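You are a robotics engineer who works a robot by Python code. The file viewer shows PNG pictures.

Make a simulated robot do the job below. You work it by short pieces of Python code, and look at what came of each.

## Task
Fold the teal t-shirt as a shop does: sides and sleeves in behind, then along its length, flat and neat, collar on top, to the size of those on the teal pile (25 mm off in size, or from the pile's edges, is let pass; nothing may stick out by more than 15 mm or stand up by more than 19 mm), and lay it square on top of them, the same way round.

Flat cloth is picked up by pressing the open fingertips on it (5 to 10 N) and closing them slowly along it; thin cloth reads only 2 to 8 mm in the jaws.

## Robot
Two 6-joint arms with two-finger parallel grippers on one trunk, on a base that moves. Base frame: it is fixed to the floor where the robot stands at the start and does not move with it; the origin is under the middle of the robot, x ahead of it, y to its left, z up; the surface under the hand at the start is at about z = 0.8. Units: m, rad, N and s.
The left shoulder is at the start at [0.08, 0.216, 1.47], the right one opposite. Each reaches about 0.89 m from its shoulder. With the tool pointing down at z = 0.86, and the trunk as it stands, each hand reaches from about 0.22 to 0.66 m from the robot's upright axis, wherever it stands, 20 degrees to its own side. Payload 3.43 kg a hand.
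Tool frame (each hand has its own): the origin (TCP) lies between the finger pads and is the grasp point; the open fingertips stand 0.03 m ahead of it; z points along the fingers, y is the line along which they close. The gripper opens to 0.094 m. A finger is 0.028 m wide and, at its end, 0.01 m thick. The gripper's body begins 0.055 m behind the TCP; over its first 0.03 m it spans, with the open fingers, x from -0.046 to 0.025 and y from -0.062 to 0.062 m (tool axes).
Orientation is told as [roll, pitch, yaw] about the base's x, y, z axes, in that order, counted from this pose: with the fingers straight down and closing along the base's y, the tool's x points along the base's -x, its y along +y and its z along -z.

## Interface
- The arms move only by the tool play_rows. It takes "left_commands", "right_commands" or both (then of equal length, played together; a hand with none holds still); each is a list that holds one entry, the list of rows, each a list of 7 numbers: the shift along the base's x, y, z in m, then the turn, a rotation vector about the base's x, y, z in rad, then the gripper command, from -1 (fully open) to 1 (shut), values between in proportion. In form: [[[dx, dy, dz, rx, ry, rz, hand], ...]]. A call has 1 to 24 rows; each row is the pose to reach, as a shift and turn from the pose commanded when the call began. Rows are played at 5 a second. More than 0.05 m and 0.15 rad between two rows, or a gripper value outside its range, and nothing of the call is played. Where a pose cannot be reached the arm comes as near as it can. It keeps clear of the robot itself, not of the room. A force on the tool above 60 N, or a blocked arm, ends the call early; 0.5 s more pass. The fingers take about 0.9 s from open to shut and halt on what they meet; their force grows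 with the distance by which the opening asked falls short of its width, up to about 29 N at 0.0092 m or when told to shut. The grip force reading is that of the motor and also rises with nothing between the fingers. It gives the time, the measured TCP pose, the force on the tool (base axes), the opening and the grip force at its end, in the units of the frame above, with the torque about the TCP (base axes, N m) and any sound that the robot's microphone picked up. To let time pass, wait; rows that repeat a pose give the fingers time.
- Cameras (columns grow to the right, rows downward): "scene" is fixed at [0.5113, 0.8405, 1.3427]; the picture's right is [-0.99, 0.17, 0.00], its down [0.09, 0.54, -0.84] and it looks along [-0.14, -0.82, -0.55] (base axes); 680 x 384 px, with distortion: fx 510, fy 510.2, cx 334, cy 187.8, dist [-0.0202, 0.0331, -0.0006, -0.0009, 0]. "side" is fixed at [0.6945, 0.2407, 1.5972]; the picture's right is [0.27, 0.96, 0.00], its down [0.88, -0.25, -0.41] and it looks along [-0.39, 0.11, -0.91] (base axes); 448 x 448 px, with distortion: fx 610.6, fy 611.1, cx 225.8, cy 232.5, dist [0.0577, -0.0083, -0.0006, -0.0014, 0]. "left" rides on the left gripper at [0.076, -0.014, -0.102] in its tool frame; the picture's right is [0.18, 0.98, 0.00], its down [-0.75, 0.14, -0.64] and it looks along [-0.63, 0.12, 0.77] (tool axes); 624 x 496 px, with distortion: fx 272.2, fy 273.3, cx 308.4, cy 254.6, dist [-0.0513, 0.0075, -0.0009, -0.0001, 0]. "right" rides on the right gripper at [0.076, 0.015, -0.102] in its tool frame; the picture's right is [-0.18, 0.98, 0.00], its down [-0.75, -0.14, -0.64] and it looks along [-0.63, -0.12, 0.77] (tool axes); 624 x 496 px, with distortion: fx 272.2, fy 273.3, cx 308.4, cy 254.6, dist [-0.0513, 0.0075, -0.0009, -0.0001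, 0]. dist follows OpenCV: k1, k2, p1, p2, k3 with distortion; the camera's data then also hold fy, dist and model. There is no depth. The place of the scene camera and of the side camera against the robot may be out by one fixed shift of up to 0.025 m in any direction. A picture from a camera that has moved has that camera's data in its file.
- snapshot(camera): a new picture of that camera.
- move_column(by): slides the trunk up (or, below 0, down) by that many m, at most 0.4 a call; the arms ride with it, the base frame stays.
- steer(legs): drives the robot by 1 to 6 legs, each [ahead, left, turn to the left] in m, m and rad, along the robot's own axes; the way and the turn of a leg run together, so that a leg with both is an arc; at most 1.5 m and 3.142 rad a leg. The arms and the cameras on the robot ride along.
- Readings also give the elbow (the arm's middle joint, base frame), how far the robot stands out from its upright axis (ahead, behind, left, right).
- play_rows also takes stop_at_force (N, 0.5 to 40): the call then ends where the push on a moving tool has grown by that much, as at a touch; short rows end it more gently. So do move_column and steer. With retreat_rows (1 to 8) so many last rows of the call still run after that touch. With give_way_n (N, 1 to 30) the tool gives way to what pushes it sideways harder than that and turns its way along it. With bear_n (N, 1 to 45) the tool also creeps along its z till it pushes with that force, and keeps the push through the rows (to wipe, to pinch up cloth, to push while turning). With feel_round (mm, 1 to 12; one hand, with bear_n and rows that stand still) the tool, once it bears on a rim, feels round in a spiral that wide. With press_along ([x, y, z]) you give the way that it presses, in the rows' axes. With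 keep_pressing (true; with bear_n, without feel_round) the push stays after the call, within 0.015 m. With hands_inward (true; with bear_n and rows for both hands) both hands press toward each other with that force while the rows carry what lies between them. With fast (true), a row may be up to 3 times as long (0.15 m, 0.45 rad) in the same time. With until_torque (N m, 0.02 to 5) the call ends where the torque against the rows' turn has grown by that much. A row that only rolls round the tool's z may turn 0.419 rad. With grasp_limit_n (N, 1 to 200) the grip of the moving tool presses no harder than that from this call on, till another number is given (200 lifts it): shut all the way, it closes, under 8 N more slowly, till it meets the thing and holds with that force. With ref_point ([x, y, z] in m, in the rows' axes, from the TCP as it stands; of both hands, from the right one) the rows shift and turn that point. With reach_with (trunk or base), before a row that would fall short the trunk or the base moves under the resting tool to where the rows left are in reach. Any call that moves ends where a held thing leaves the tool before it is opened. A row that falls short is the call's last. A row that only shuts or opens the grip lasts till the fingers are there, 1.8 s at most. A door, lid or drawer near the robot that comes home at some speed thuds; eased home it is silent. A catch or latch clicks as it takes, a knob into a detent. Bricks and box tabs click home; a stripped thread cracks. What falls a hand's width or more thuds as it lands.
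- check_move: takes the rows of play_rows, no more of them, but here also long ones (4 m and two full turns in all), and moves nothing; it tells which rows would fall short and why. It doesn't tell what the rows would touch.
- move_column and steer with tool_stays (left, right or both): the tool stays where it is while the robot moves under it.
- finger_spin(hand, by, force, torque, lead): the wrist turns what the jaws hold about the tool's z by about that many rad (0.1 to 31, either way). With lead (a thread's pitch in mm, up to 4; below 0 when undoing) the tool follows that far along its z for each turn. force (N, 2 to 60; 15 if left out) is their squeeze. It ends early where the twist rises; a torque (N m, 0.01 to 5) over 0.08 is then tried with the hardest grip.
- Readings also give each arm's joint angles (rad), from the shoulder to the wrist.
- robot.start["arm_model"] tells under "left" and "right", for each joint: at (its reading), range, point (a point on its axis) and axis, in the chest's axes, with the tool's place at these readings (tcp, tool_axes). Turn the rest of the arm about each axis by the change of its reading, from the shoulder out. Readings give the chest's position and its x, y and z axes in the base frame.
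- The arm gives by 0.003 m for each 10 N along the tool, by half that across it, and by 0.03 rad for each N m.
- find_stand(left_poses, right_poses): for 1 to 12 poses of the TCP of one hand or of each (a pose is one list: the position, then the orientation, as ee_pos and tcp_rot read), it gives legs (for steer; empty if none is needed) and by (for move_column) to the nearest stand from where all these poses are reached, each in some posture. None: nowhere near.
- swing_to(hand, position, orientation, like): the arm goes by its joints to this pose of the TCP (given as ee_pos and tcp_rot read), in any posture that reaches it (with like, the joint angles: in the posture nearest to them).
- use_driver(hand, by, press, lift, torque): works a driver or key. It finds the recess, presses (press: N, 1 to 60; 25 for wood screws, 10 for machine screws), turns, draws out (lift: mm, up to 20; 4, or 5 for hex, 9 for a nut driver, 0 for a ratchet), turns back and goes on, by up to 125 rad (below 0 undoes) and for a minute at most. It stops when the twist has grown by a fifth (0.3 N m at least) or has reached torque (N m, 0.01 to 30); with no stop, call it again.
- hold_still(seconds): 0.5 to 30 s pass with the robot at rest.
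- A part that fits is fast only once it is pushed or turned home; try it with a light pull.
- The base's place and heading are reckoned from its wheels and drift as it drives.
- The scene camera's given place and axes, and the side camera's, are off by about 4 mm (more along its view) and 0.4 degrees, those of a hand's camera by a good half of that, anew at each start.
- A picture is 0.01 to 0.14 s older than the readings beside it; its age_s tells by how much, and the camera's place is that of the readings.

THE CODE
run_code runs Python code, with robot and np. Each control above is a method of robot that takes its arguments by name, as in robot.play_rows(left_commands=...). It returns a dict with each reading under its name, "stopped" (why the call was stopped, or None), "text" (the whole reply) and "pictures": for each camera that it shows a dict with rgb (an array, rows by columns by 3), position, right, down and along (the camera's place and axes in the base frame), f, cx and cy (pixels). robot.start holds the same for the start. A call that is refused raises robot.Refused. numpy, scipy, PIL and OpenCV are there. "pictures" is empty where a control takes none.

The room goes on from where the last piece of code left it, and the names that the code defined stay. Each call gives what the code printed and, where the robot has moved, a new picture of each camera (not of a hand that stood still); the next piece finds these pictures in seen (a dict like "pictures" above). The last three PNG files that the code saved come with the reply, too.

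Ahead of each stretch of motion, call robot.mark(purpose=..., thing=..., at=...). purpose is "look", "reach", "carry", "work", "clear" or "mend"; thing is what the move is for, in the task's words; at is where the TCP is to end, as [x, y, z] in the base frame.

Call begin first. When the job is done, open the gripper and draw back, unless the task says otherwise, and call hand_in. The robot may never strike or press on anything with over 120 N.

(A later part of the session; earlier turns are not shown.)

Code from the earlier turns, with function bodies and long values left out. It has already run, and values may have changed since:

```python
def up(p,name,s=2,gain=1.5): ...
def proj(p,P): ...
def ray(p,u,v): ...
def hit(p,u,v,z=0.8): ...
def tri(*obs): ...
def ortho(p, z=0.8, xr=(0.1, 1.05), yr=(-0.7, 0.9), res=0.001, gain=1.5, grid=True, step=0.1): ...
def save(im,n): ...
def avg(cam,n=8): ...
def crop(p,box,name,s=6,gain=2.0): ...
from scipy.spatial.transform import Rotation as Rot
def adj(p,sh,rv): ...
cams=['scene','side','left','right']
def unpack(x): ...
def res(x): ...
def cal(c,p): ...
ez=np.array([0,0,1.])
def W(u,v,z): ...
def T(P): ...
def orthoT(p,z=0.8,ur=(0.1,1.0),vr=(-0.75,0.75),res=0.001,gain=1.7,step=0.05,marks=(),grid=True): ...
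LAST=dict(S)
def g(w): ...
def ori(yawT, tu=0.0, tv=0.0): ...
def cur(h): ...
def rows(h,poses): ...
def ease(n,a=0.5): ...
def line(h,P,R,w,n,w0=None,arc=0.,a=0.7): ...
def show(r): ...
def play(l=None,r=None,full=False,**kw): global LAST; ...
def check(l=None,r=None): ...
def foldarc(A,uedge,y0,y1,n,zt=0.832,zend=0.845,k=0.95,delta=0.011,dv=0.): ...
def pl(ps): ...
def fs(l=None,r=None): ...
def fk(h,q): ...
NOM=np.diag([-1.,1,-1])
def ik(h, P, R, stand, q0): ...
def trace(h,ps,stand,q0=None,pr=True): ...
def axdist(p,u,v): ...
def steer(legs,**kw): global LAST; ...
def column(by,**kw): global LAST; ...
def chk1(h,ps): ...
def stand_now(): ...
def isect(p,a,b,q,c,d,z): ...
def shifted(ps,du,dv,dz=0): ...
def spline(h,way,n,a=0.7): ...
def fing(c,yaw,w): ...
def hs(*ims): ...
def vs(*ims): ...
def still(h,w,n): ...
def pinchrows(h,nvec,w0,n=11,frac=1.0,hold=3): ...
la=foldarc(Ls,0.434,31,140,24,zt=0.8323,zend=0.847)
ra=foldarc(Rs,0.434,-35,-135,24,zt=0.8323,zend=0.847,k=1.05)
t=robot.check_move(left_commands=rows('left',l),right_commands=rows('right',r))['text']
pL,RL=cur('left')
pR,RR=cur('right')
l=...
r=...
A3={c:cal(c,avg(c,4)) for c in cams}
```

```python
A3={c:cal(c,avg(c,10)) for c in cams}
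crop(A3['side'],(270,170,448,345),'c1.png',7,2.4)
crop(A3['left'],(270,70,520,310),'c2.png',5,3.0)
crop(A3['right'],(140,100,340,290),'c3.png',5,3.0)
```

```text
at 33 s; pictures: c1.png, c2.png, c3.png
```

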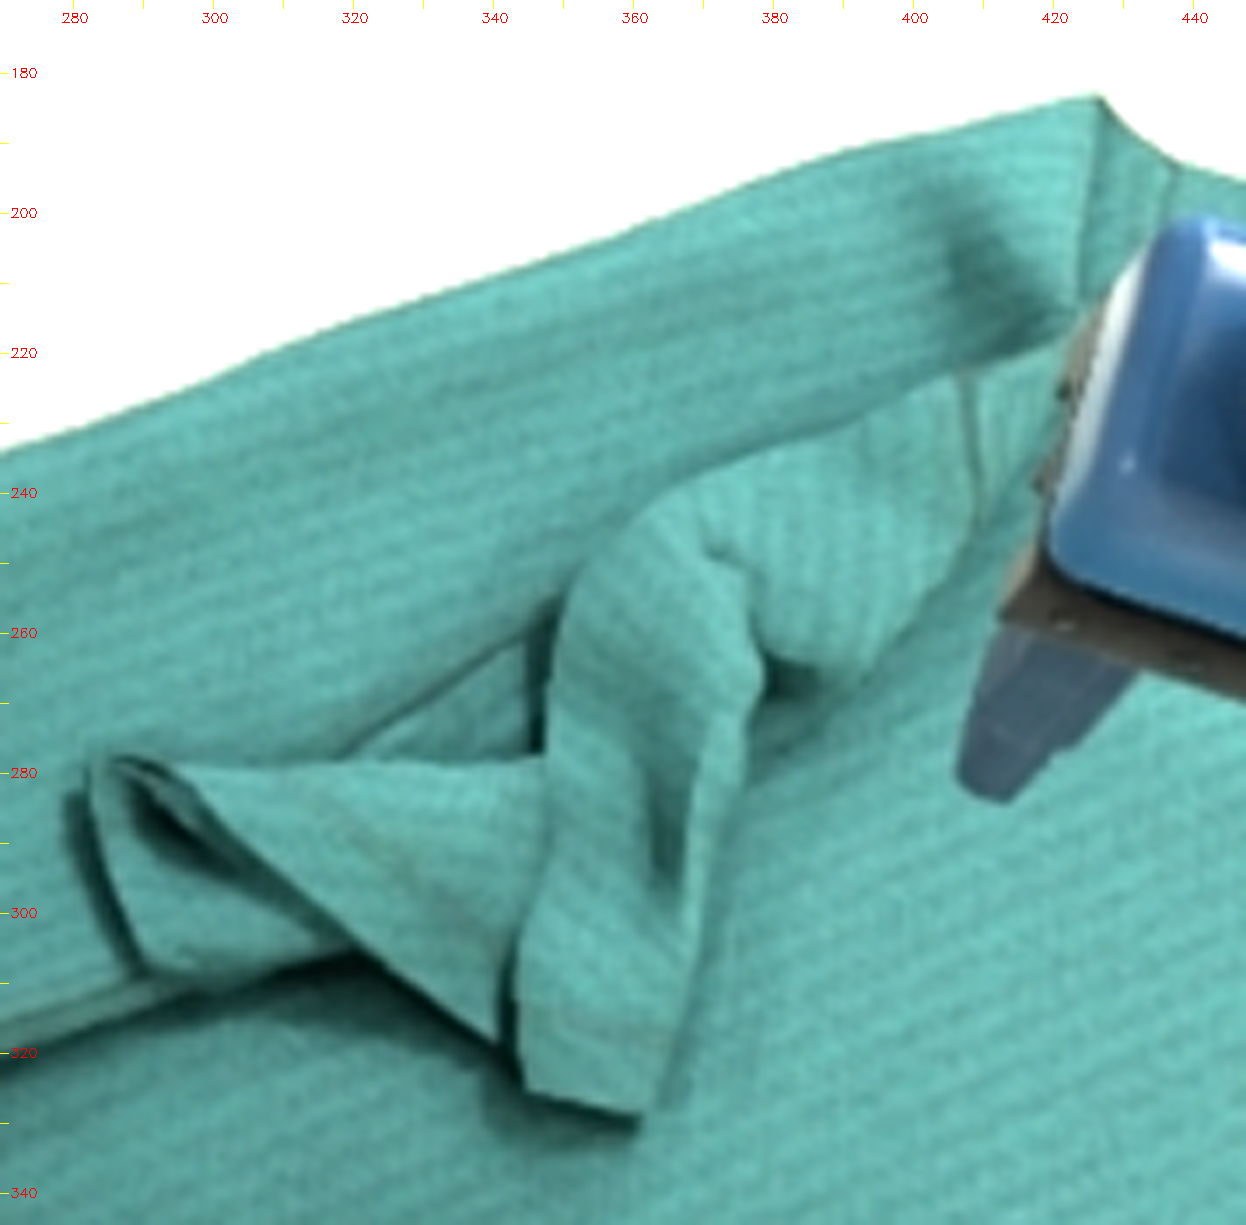

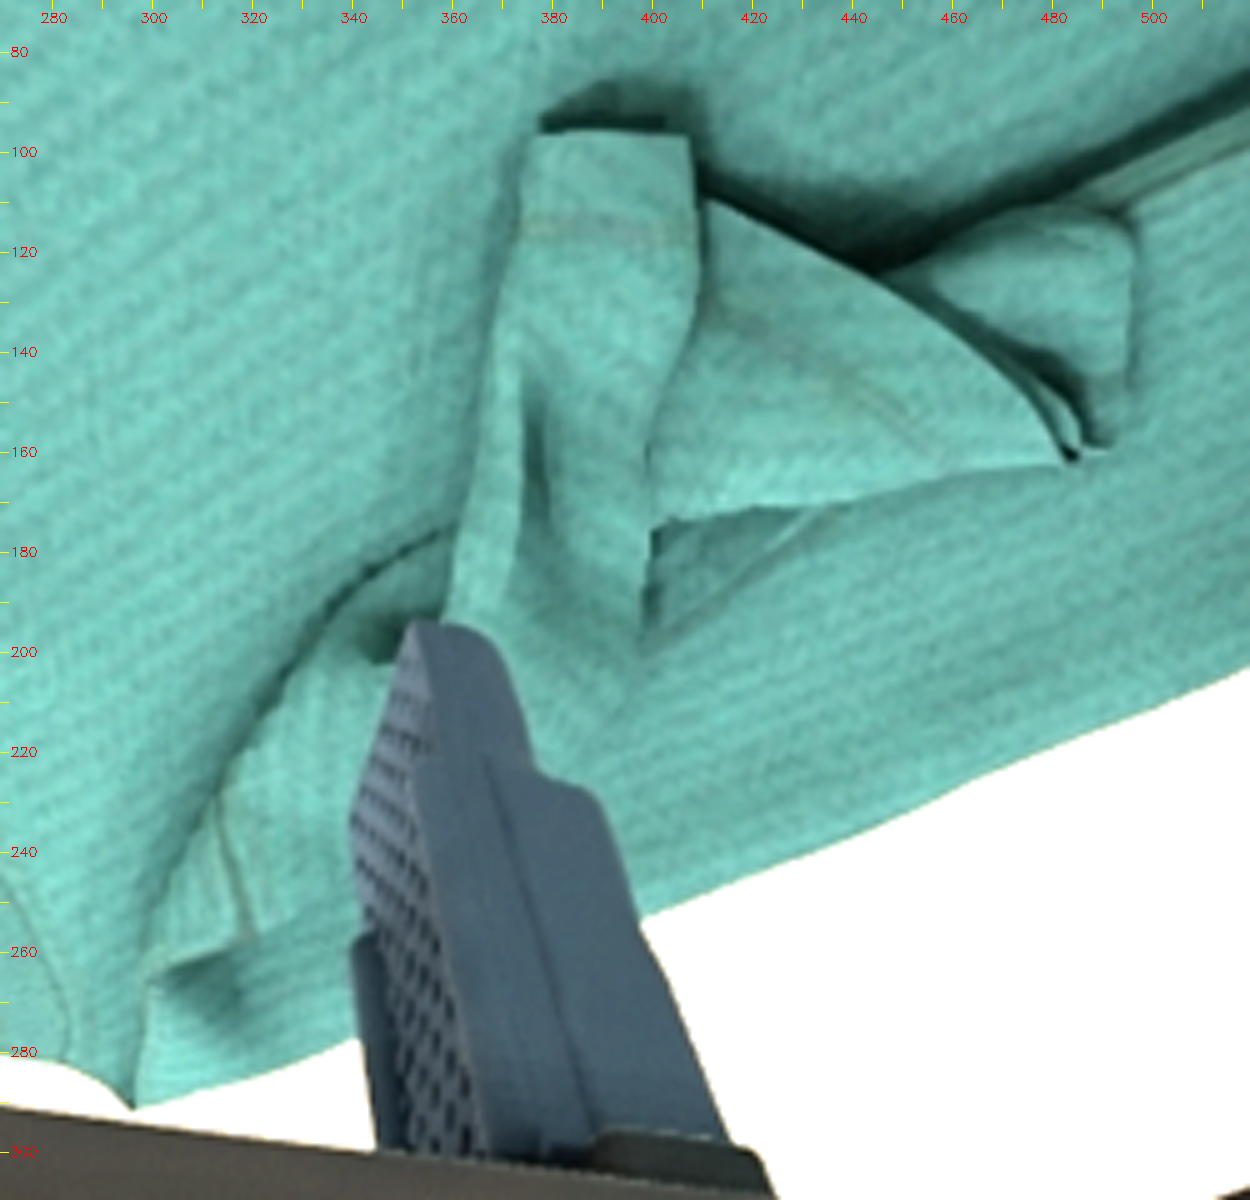

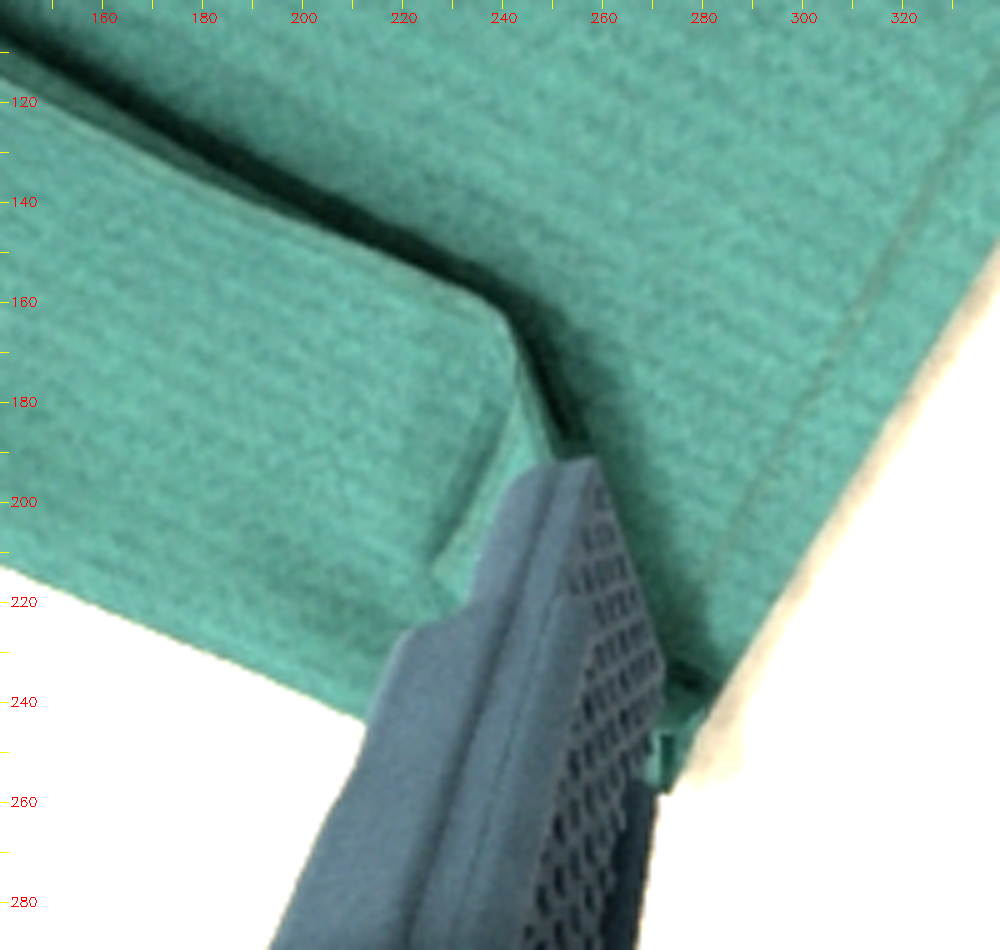

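```python
for n,s_,l_ in [('A',(344.5,325),(407,97)),('B',(361,329),(376,96)),('C',(287,278),(483,162)),('D',(347,278),(399,174)),('E',(407,222),(320,257)),('corner',(426.5,183),(296,291)),('F',(341,318),(409,108)),('G',(320,304),(446,124)),('armpit',(289,309),(496,116)),('seam',(319,277.5),(437,171))]:
    X,e=tri((A3['side'],*s_),(A3['left'],*l_));print(n,np.round(T(X),4),np.round(e,4))
crop(A3['side'],(0,300,120,430),'c1.png',7,2.4)
crop(A3['scene'],(230,290,400,384),'c2.png',7,2.6)
```

```text
A [0.6028 0.3607 0.8138] [0.0003 0.0003]
B [0.6148 0.3804 0.805 ] [0.0002 0.0002]
C [0.5143 0.3207 0.8149] [0.0001 0.0001]
D [0.5491 0.3919 0.8213] [0.0007 0.0007]
E [0.5127 0.5015 0.8309] [0.001 0.001]
corner [0.4634 0.5699 0.8083] [0.0008 0.0008]
F [0.5925 0.3619 0.8101] [0.0007 0.0007]
G [0.5672 0.3423 0.8202] [0.0015 0.0015]
armpit [0.5537 0.3038 0.8194] [0.0017 0.0017]
seam [0.5314 0.36   0.8174] [0.0006 0.0006]
at 33 s; pictures: c1.png, c2.png
```

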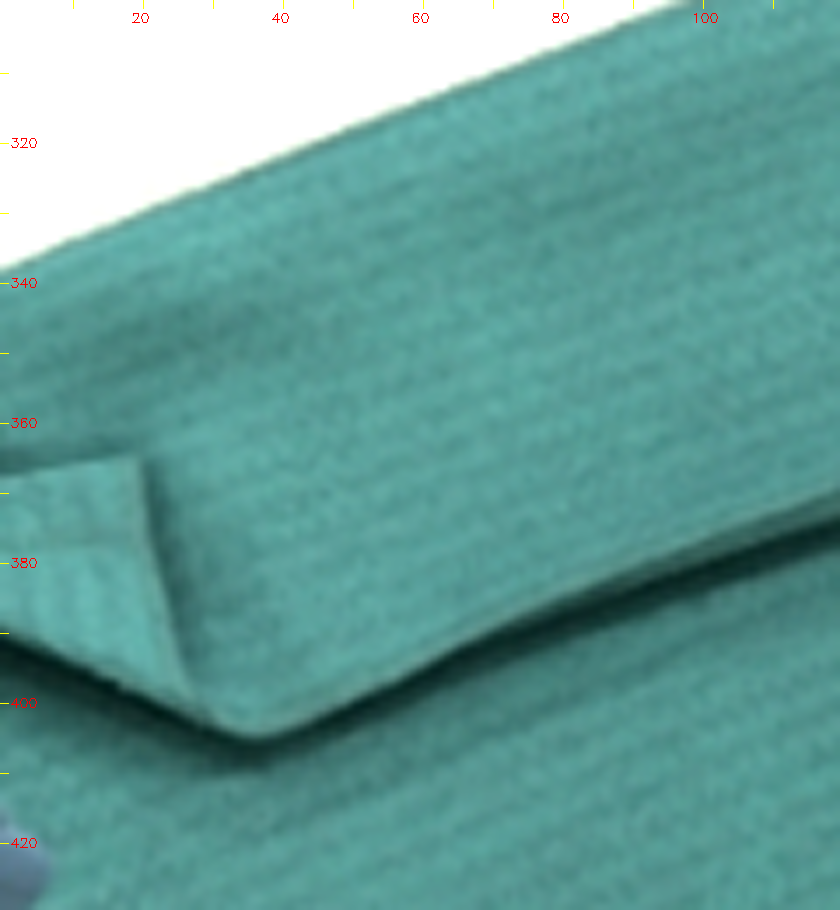

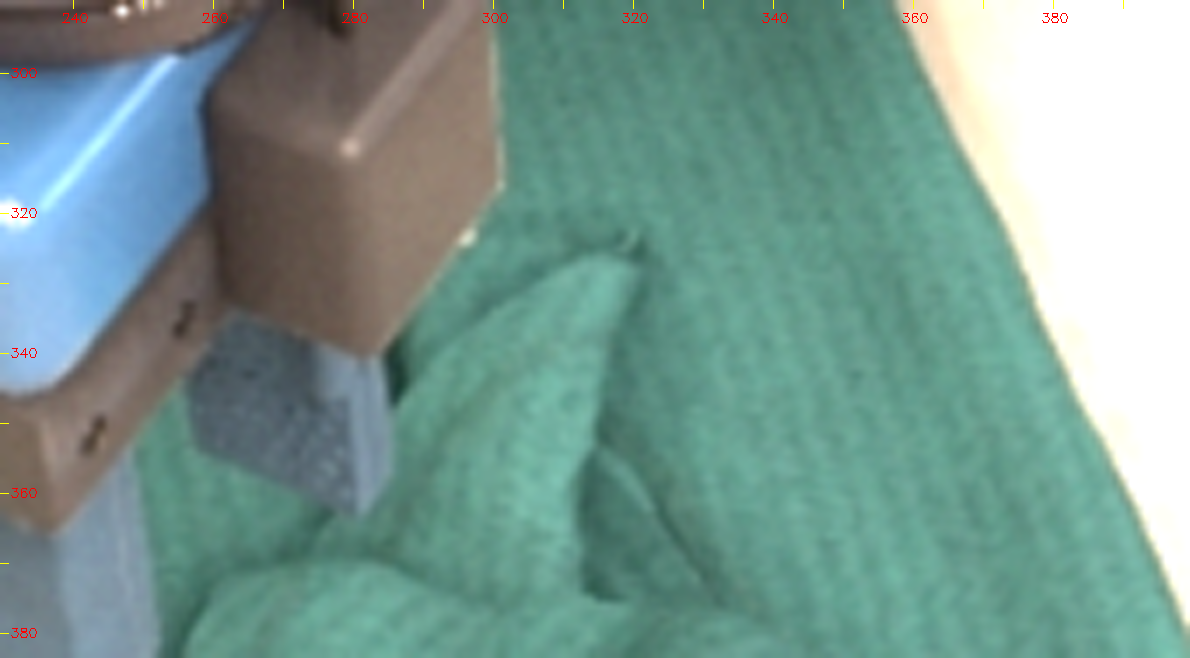

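```python
X,e=tri((A3['side'],19.5,365),(A3['right'],225.5,214));print(np.round(T(X),4),e)
ear=T(X)[:2];dr=np.array([0.68,-0.733])
st=ear+0.011*dr
robot.mark(purpose='mend',thing='dog-eared hem corner of the teal t-shirt',at=W(*(st+0.08*dr),0.836).tolist())
play(r=spline('right',[(W(st[0]+0.02,st[1]-0.005,0.89),ori(-138),0.01),(W(*st,0.855),ori(-137),0.0),(W(*st,0.8385),ori(-137),0.0)],10));
crop(cal('side',avg('side',4)),(0,300,120,430),'c1.png',6,2.4)
```

```text
[ 0.4813 -0.0396  0.8161] [np.float64(0.00038141891266694724), np.float64(0.0003814189126669658)]
stopped None t 35.7
left uvz [0.616  0.4465 0.9548] rot [ 2.000e-01 -1.000e-01  1.439e+02] F [-1.2, -0.8, 0.2] w 0.0444 gf 0.1 elb [0.298 0.452 1.132] q [0.129, 0.284, 0.0, 1.491, 0.002, -1.778, 2.388]
right uvz [ 0.4889 -0.0475  0.8387] rot [ 1.00e-01  2.00e-01 -1.29e+02] F [-5.6, -5.2, -1.9] w 0.0 gf 22.5 elb [0.183 0.012 1.116] q [0.045, 0.138, 0.0, 1.321, 0.002, -1.457, 2.201]
chest [0.0137, 0.2583, 1.4694] base [0.0155, 0.2587, -0.006]
at 36 s; pictures: scene, right, side, c1.png
```

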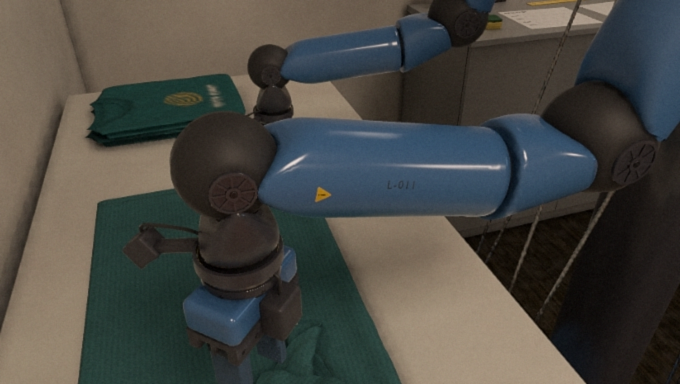

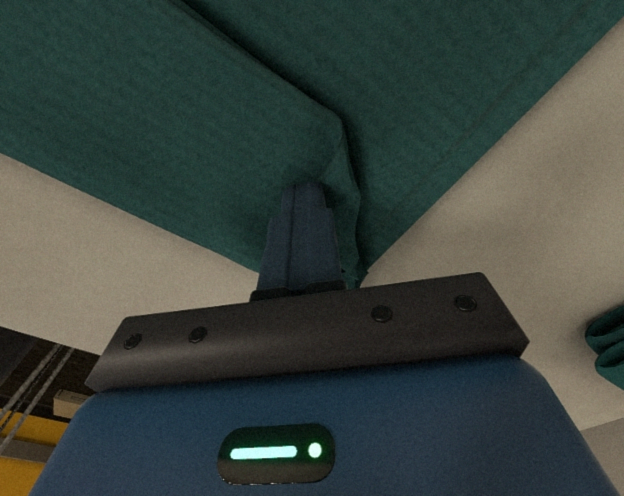

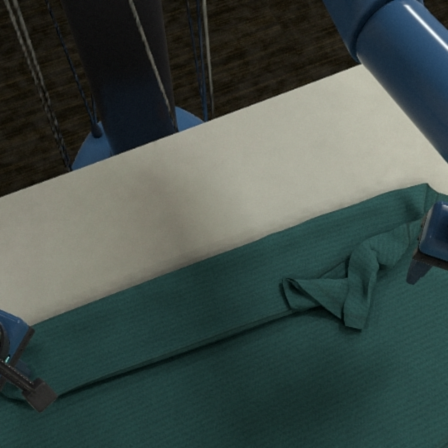

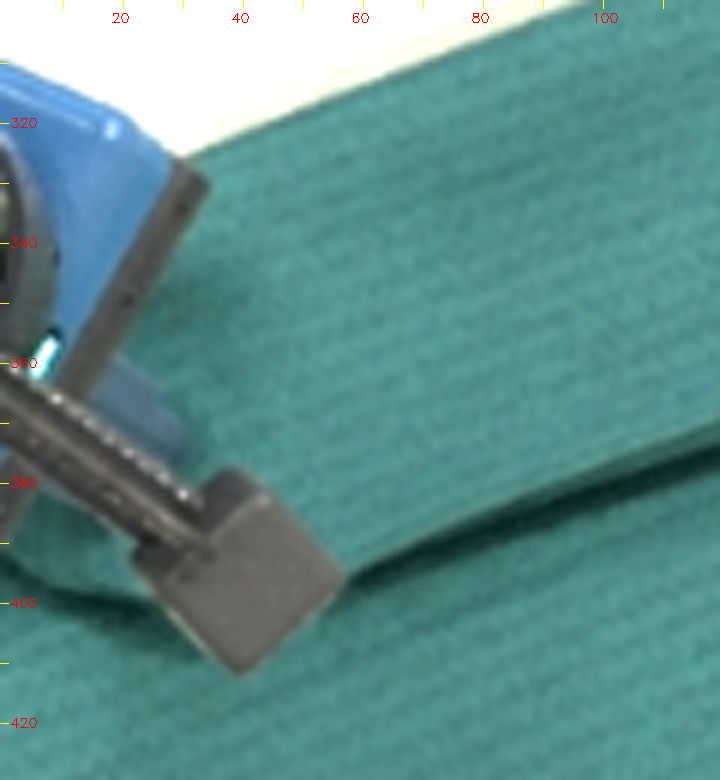

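```python
play(r=line('right',W(*(st+0.04*dr),0.838),ori(-137),0.0,5,w0=0));
crop(cal('right',avg('right',4)),(140,0,480,300),'c1.png',3,3.0)
```

```text
stopped None t 37.1
left uvz [0.616  0.4465 0.9548] rot [ 2.000e-01 -1.000e-01  1.439e+02] F [-0.9, -0.9, 0.0] w 0.0444 gf 0.0 elb [0.298 0.452 1.132] q [0.129, 0.284, 0.0, 1.491, 0.002, -1.778, 2.388]
right uvz [ 0.5166 -0.077   0.8376] rot [  -0.3   -0.3 -128.6] F [-6.6, -6.2, -2.6] w 0.0 gf 22.7 elb [ 0.219 -0.002  1.128] q [0.098, 0.25, 0.0, 1.169, -0.002, -1.426, 2.142]
chest [0.0138, 0.2582, 1.4694] base [0.0155, 0.2587, -0.006]
at 37 s; pictures: scene, right, side, c1.png
```

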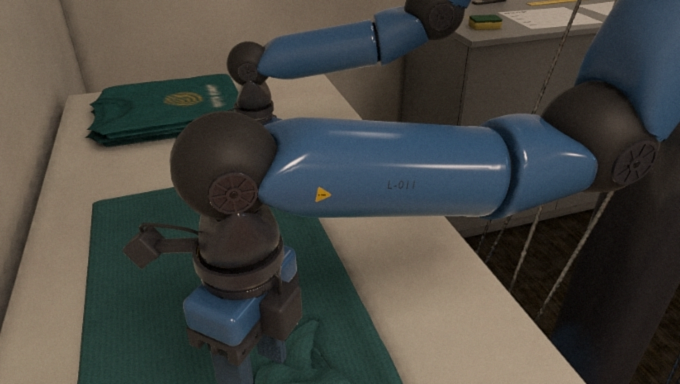

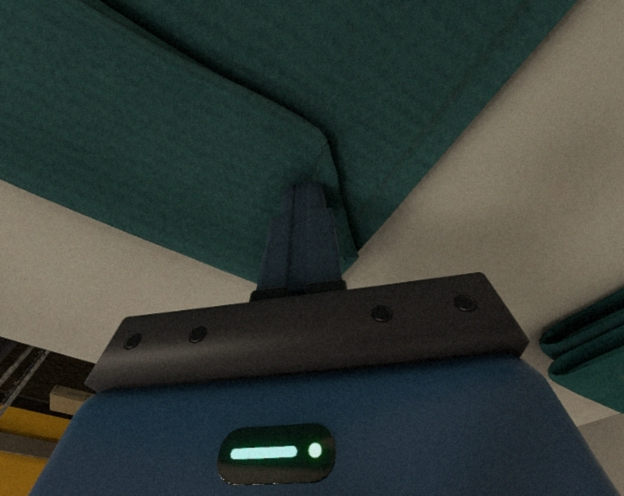

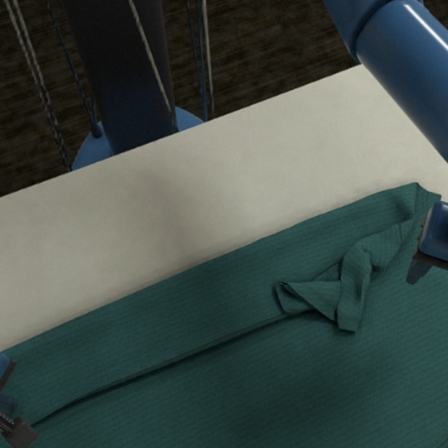

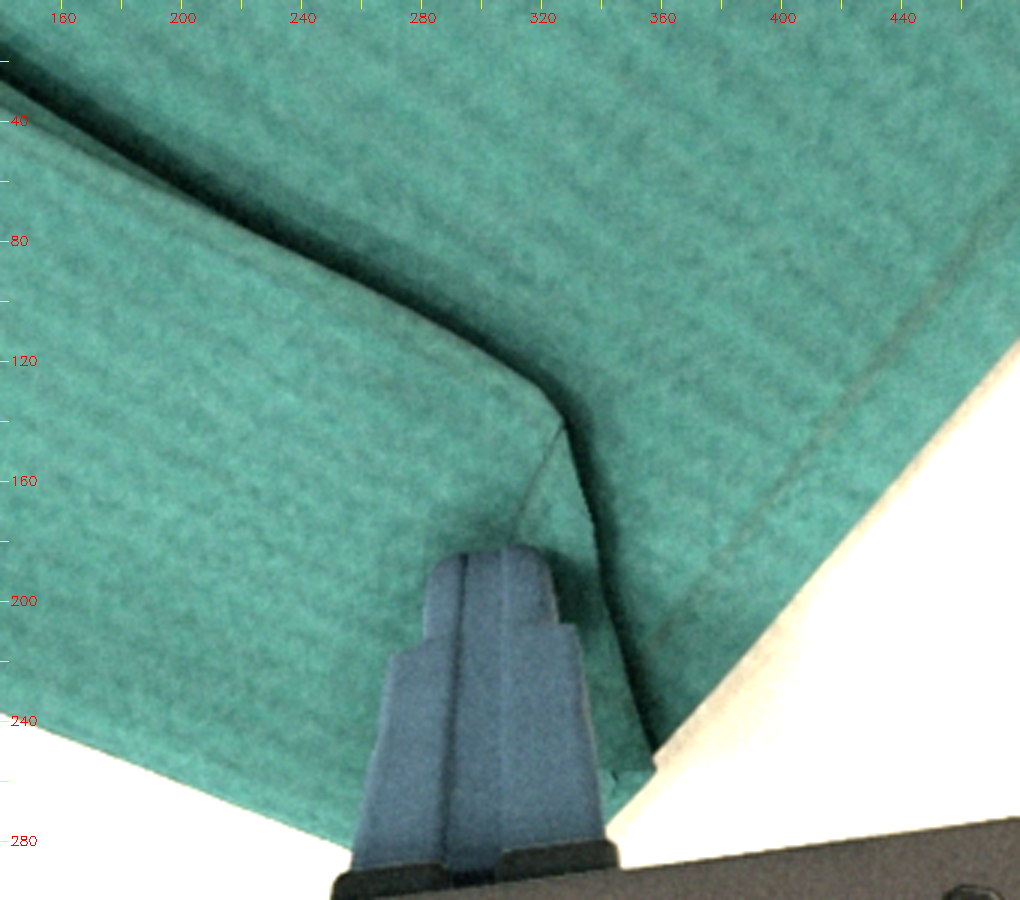

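```python
A4={c:cal(c,avg(c,4)) for c in cams}
save(orthoT(A4['side'],0.806,(0.3,0.8),(-0.15,0.7),0.0006,2.0),'c1.png')
save(orthoT(A4['scene'],0.802,(0.3,0.95),(-0.2,0.6),0.0008,2.2),'c2.png')
save(hs(orthoT(A4['left'],0.806,(0.35,0.85),(0.1,0.7),0.0008,2.4),orthoT(A4['right'],0.804,(0.35,0.85),(-0.25,0.25),0.0008,2.4)),'c3.png')
```

```text
at 37 s; pictures: c1.png, c2.png, c3.png
```

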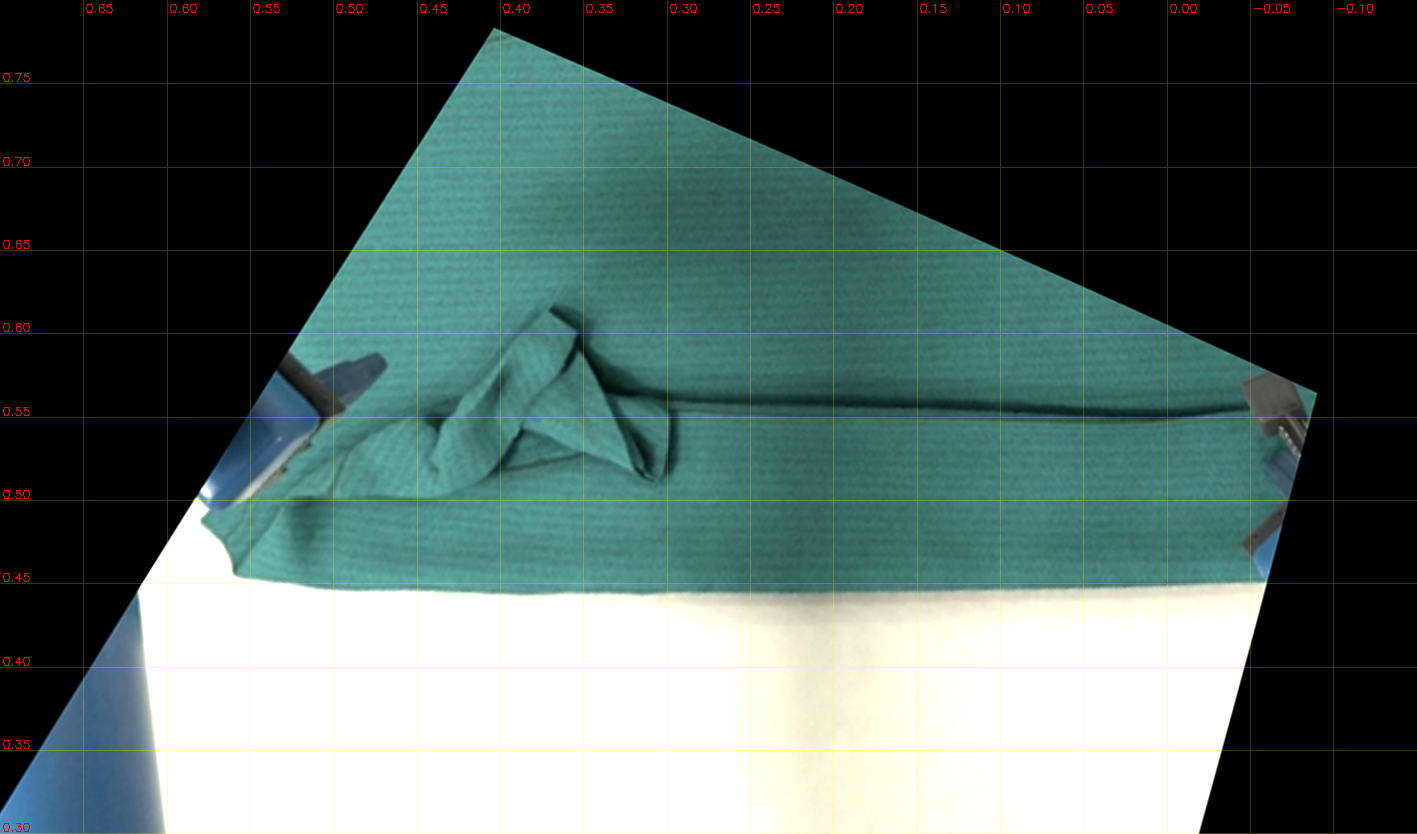

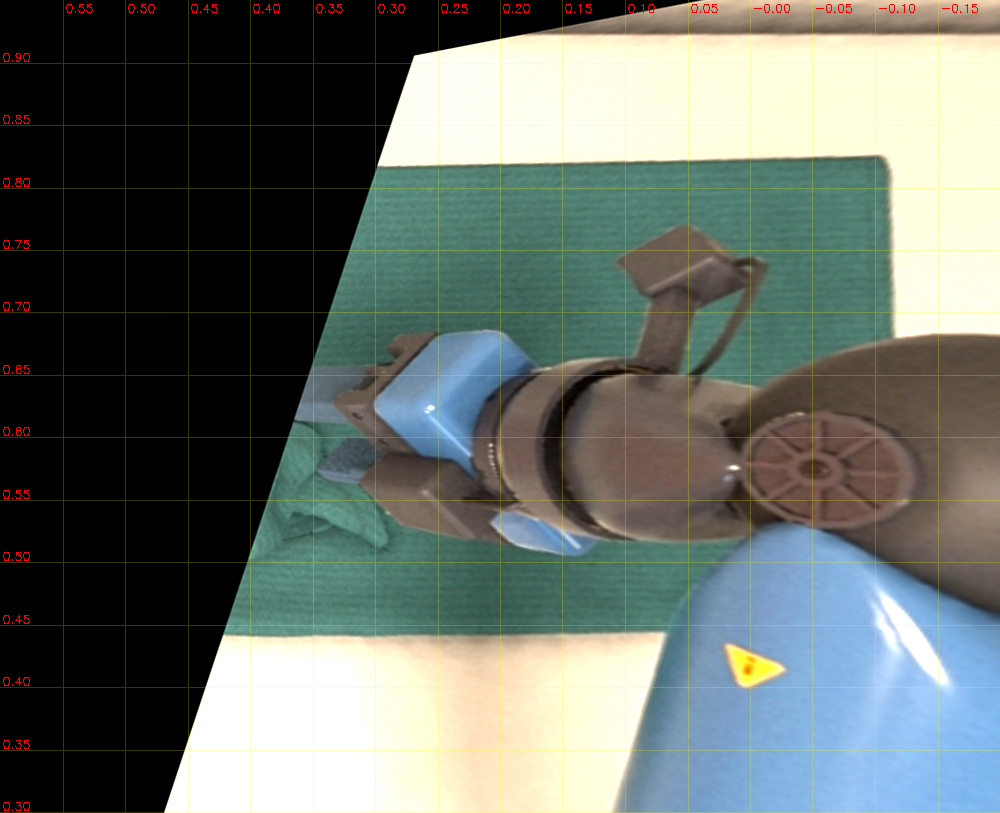

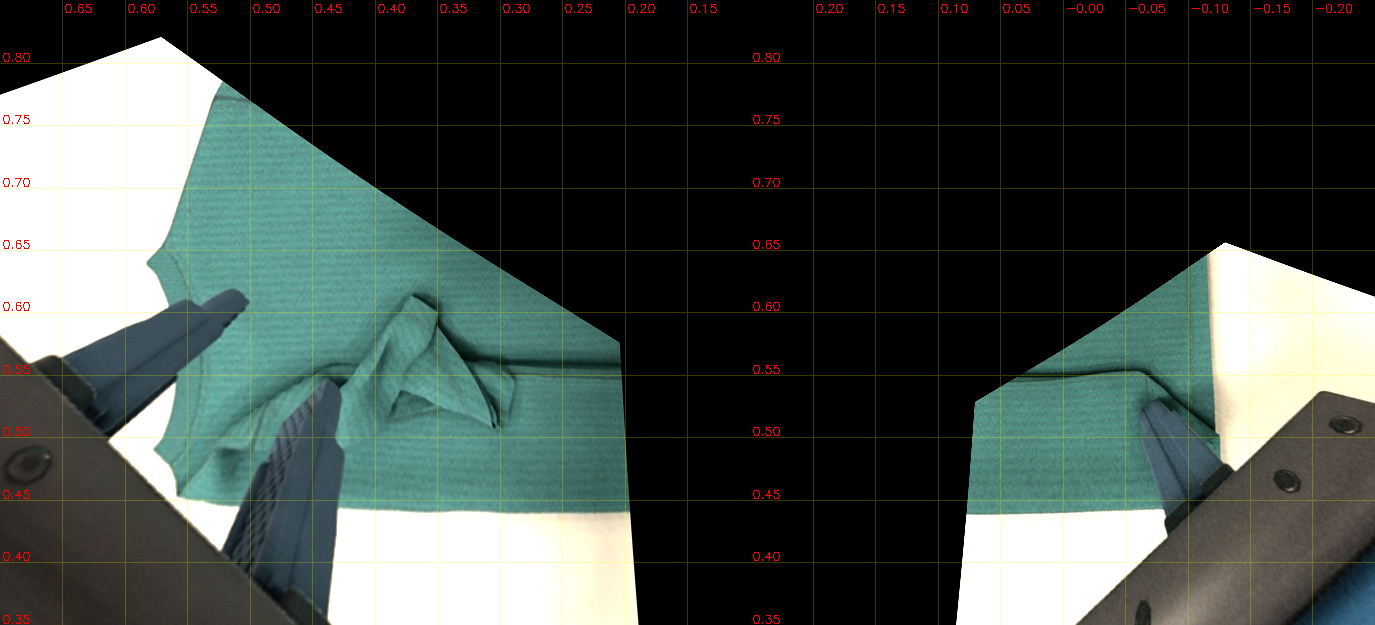

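```python
def tips(a,b):
    # a: centre of the fingertip on the tool's -y side, b: on the +y side; (u,v,z)
    A,B=W(*a),W(*b);y=(B-A);d=np.linalg.norm(y);y/=d
    z=-ez-(-ez@y)*y;z/=np.linalg.norm(z);x=np.cross(y,z)
    R=Rot.from_matrix(np.c_[x,y,z]@NOM)
    return ((A+B)/2-0.03*z,R,max(d-0.01,0))
ear=T(hit(A4['right'],303,190,0.808))[:2];print('finger front',ear)
tip=np.array([0.5166,-0.077])-0.012*dr
def sp(s,zi,zo): return tips((*(tip-0.02*dr),zi),(*(tip+s*dr),zo))
p0,R0=cur('right')
way=[(p0+ez*0.005,R0,0.0),(p0+ez*0.010,R0,0.0),sp(0.006,0.819,0.8205),sp(0.006,0.814,0.8165),sp(0.006,0.809,0.8115),sp(0.006,0.806,0.8085),sp(0.006,0.8048,0.8073)]
print(np.degrees(way[-1][1].as_euler('xyz')),T(way[-1][0]),way[-1][2])
for s in np.linspace(0.006,0.074,12)[1:]: way.append(sp(s,0.8048,0.8073-0.0017*min(1,max(0,(s-0.045)/0.025))))
way.append(way[-1])
play(r=way);
crop(cal('right',avg('right',4)),(140,0,480,300),'c1.png',3,3.0)
```

```text
finger front [ 0.52448931 -0.06885293]
[   5.49317359    0.         -128.97809158] [ 0.50172686 -0.06096763  0.83591223] 0.01611589102443181
stopped None t 41.2
left uvz [0.616  0.4465 0.9548] rot [ 2.000e-01 -1.000e-01  1.439e+02] F [-1.1, -1.2, -1.4] w 0.0444 gf 0.0 elb [0.298 0.452 1.132] q [0.129, 0.284, 0.0, 1.491, 0.002, -1.778, 2.388]
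right uvz [ 0.5263 -0.0875  0.8354] rot [ 4.000e-01  1.000e-01 -1.291e+02] F [-5.9, -5.0, -2.2] w 0.084 gf 0.3 elb [ 0.229 -0.007  1.132] q [0.115, 0.283, 0.0, 1.115, -0.003, -1.391, 2.133]
chest [0.0137, 0.2582, 1.4694] base [0.0154, 0.2587, -0.006]
at 41 s; pictures: scene, right, side, c1.png
```

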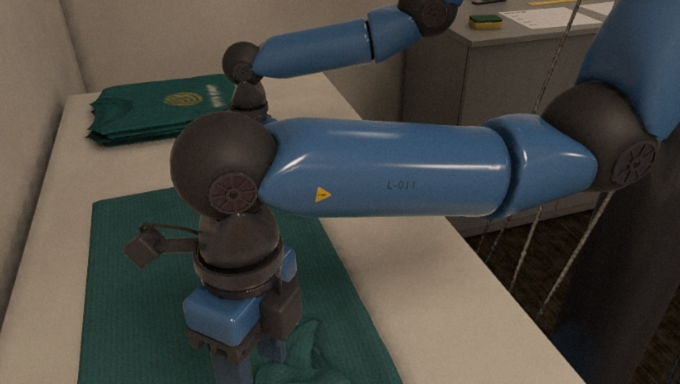

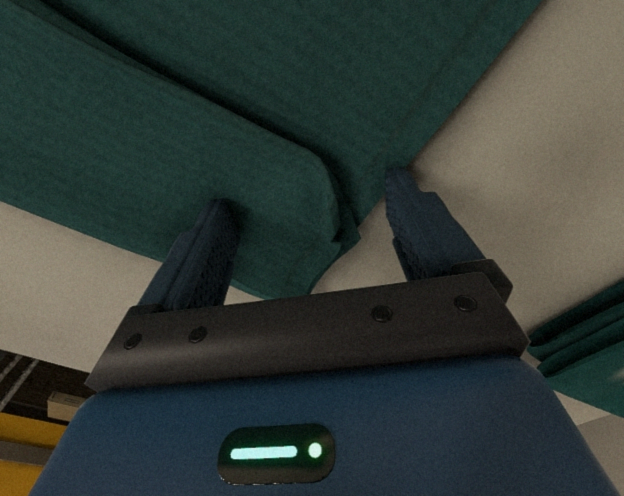

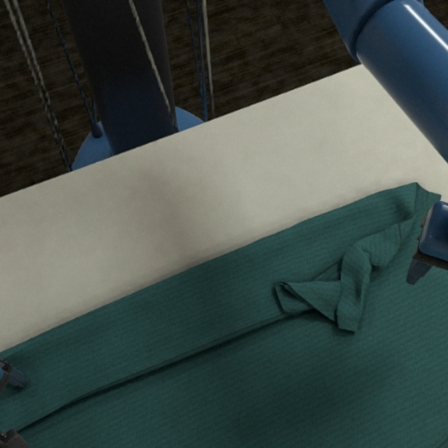

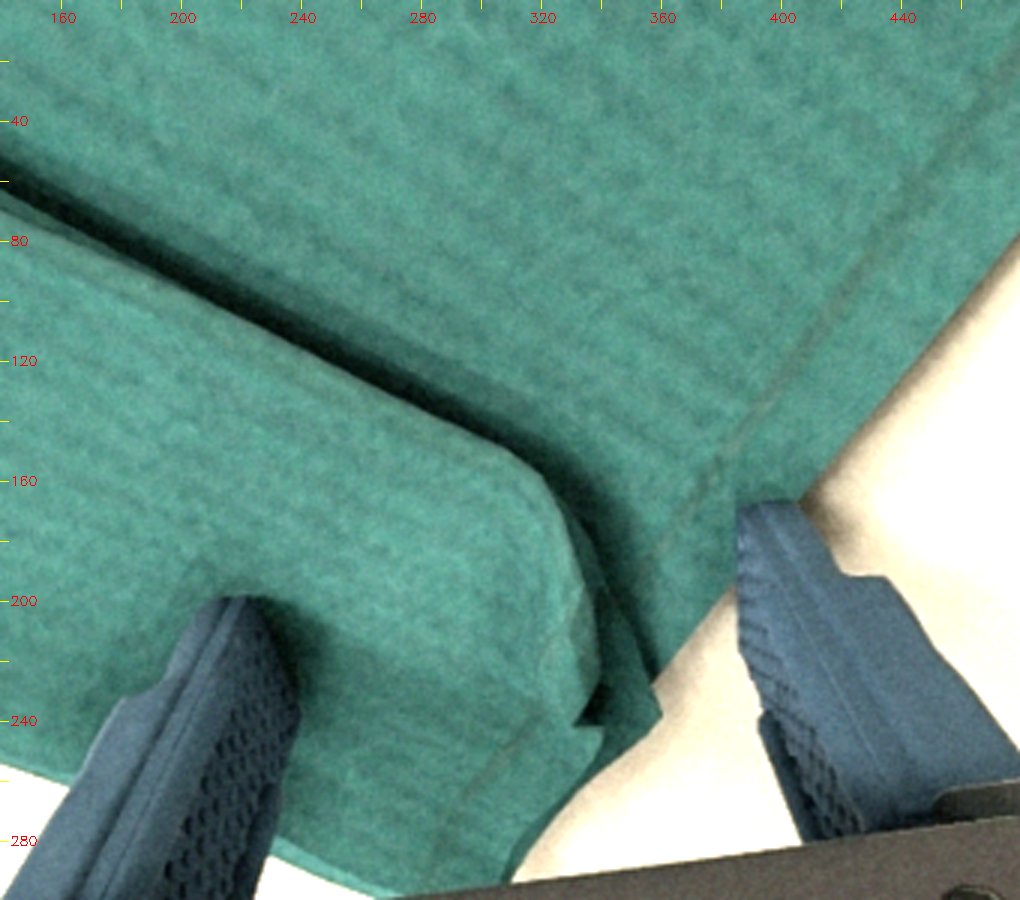

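```python
A5={c:cal(c,avg(c,6)) for c in ['side','left']}
crop(A5['side'],(270,230,400,345),'c1.png',7,2.4)
crop(A5['left'],(330,60,530,210),'c2.png',5,3.0)
H=np.array([0.49,0.215])
r=spline('right',[(W(0.525,-0.08,0.87),ori(-130),0.084),(W(0.51,0.03,0.90),ori(-70),0.07),(W(0.495,0.19,0.88),ori(-8),0.06),(W(*H,0.84),ori(0),0.06)],22,a=0.4)
l=line('left',W(0.603,0.362,0.875),ori(143),0.0,22)
print(robot.check_move(left_commands=rows('left',l),right_commands=rows('right',r))['text'])
```

```text
every row is in reach
at 41 s; pictures: scene, side, c1.png, c2.png
```

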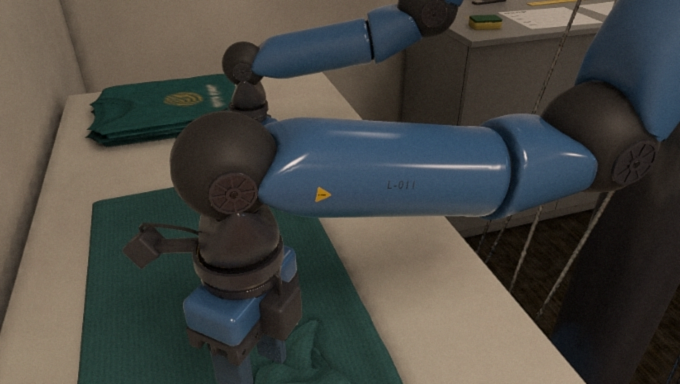

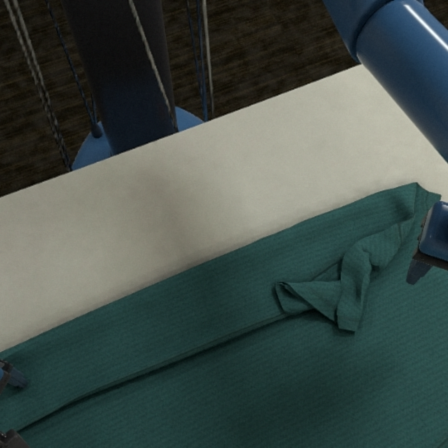

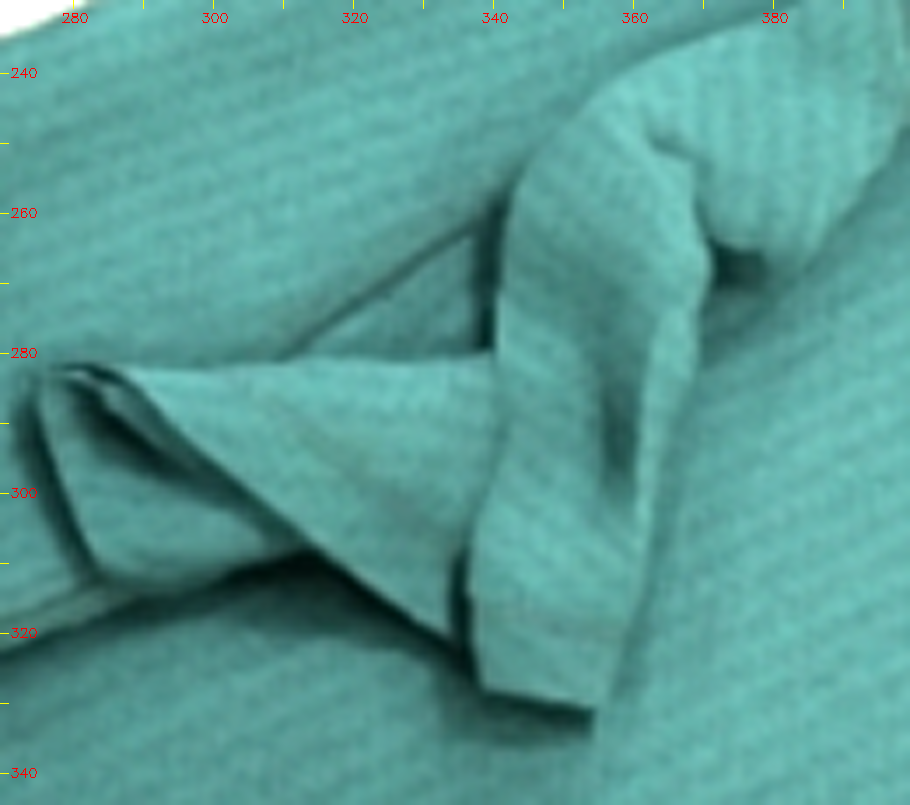

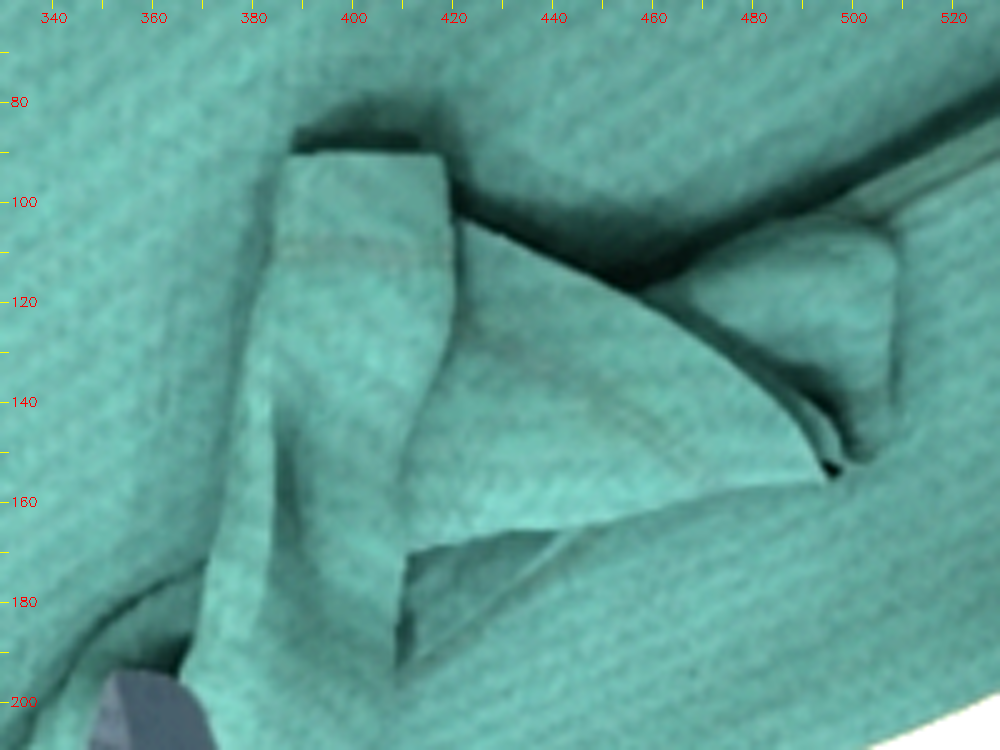

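```python
Ap=T(tri((A5['side'],338.5,328),(A5['left'],417.5,91))[0]);Bp=T(tri((A5['side'],354,331),(A5['left'],387,91))[0]);print(Ap,Bp,T(hit(A5['left'],417.5,91,0.812)),T(hit(A5['left'],387,91,0.81)))
Ap=T(hit(A5['left'],417.5,91,0.812))
ax=np.array([np.cos(np.radians(-35)),np.sin(np.radians(-35))]);cr=np.array([-ax[1],ax[0]])
S0=Ap[:2]-0.011*ax+0.001*cr;print(S0)
robot.mark(purpose='mend',thing='rolled near sleeve of the teal t-shirt',at=W(0.69,0.41,0.836).tolist())
l=spline('left',[(W(0.606,0.40,0.915),ori(142),0.01),(W(*S0,0.862),ori(145),0.0)],22)
play(l,r)
play(r=still('right',0.06,4),bear_n=5,keep_pressing=True);
```

```text
[0.60277682 0.35185715 0.81359382] [0.61312815 0.3710828  0.8041323 ] [0.60211785 0.35155246 0.812     ] [0.61479373 0.3718199  0.81      ]
[0.59368075 0.35868095]
Traceback (most recent call last):
  File "code33", line 8, in <module>
    play(l,r)
    ~~~~^^^^^
  File "code8", line 34, in play
    res=robot.play_rows(**a,**kw);LAST={**LAST,**res}
Refused: row 7 steps farther than a row can; nothing moved
at 41 s; pictures: scene, side
```

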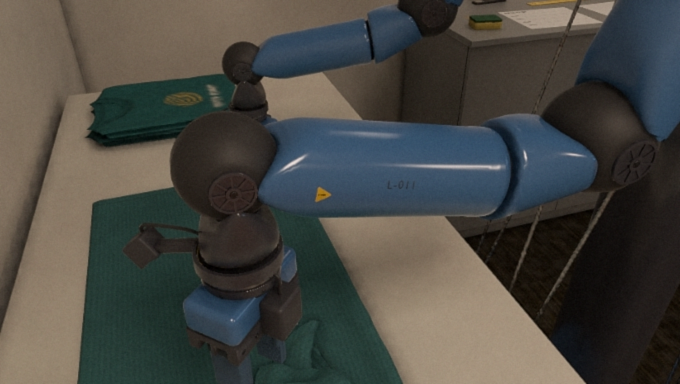

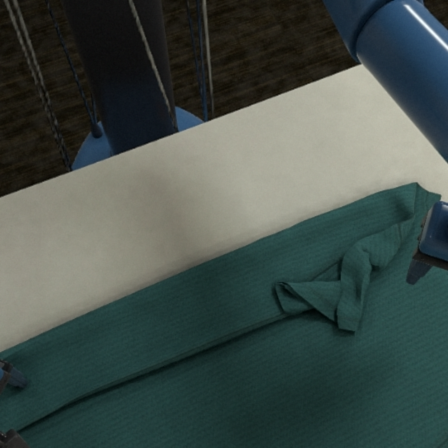

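```python
def path(h,way,n=None,vmax=0.035,wmax=0.135,a=0.35):
    p0,R0=cur(h);w0=LAST[h+'_gripper_width']
    Ps=np.array([p0]+[p for p,_,_ in way]);ws=[w0]+[w for _,_,w in way]
    rv=[np.zeros(3)];Rp=R0
    for _,R,_ in way:
        x=(R*R0.inv()).as_rotvec();nx=np.linalg.norm(x)
        if nx>2.0:
            y=x*(1-2*np.pi/nx)
            if np.linalg.norm(y-rv[-1])<np.linalg.norm(x-rv[-1]):x=y
        rv.append(x)
    rv=np.array(rv)
    d=np.r_[0,np.cumsum(np.maximum(np.linalg.norm(np.diff(Ps,axis=0),axis=1)/vmax,np.linalg.norm(np.diff(rv,axis=0),axis=1)/wmax)+1e-3)];d/=d[-1]
    from scipy.interpolate import PchipInterpolator
    cs=PchipInterpolator(d,np.c_[Ps,rv]);ss=np.linspace(0,1,400);X=cs(ss)
    c=np.r_[0,np.cumsum(np.maximum(np.linalg.norm(np.diff(X[:,:3],axis=0),axis=1)/vmax,np.linalg.norm(np.diff(X[:,3:],axis=0),axis=1)/wmax)+1e-6)]
    need=int(np.ceil(c[-1]*(1+a*0.571)))
    if n is None:n=max(need,2)
    elif n<need: print(h,'needs',need,'rows')
    out=[]
    for e in ease(n,a):
        s=np.interp(e*c[-1],c,ss);x=cs(s);out.append((x[:3],Rot.from_rotvec(x[3:])*R0,float(np.interp(s,d,ws))))
    return out
def both(lw,rw,**k):
    n=max(len(path('left',lw,**k)),len(path('right',rw,**k)));return path('left',lw,n,**k),path('right',rw,n,**k)
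def go(l=None,r=None,**kw):
    n=len(l if l is not None else r);m=int(np.ceil(n/24));k=int(np.ceil(n/m))
    for i in range(0,n,k):
        a={}
        if l is not None:a['left_commands']=rows('left',l[i:i+k])
        if r is not None:a['right_commands']=rows('right',r[i:i+k])
        t=robot.check_move(**a)['text']
        if not t.startswith('every'): print(t);return False
        res=play(None if l is None else l[i:i+k],None if r is None else r[i:i+k],**kw)
        if res['stopped']: return False
    return True
l,r=both([(W(0.606,0.40,0.915),ori(142),0.01),(W(*S0,0.862),ori(145),0.0)],[(W(0.525,-0.08,0.865),ori(-130),0.084),(W(0.51,0.03,0.90),ori(-70),0.07),(W(0.495,0.20,0.875),ori(-14),0.06),(W(*H,0.84),ori(-10),0.06)],a=0.25)
print(len(l))
if go(l,r): play(r=still('right',0.06,4),bear_n=5,keep_pressing=True);
```

```text
20
stopped None t 45.7
left uvz [0.5931 0.3583 0.8621] rot [ -0.3   0.4 153.3] F [-0.4, 1.3, -0.6] w 0.0 gf 22.7 elb [0.285 0.427 1.128] q [-0.073, 0.255, 0.0, 1.241, -0.003, -1.487, 2.756]
right uvz [0.4898 0.215  0.8394] rot [ 0.2  0.  -1.9] F [0.0, -2.4, -1.5] w 0.06 gf 0.0 elb [0.21  0.082 1.127] q [-0.59, 0.248, 0.0, 1.176, 0.002, -1.422, 0.618]
chest [0.0137, 0.2582, 1.4694] base [0.0155, 0.2587, -0.006]
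stopped None t 46.7
left uvz [0.5927 0.3583 0.8624] rot [ -0.4   0.4 153.3] F [0.2, 1.0, -0.8] w 0.0 gf 22.6 elb [0.285 0.427 1.128] q [-0.073, 0.255, 0.0, 1.241, -0.003, -1.487, 2.756]
right uvz [0.4901 0.215  0.835 ] rot [ 0.2 -0.1 -1.9] F [-1.3, -2.5, 3.5] w 0.06 gf 0.0 elb [0.212 0.083 1.128] q [-0.59, 0.255, 0.0, 1.152, 0.002, -1.403, 0.618]
chest [0.013, 0.258, 1.4695] base [0.0154, 0.2587, -0.006]
at 47 s; pictures: scene, right, left, side
```

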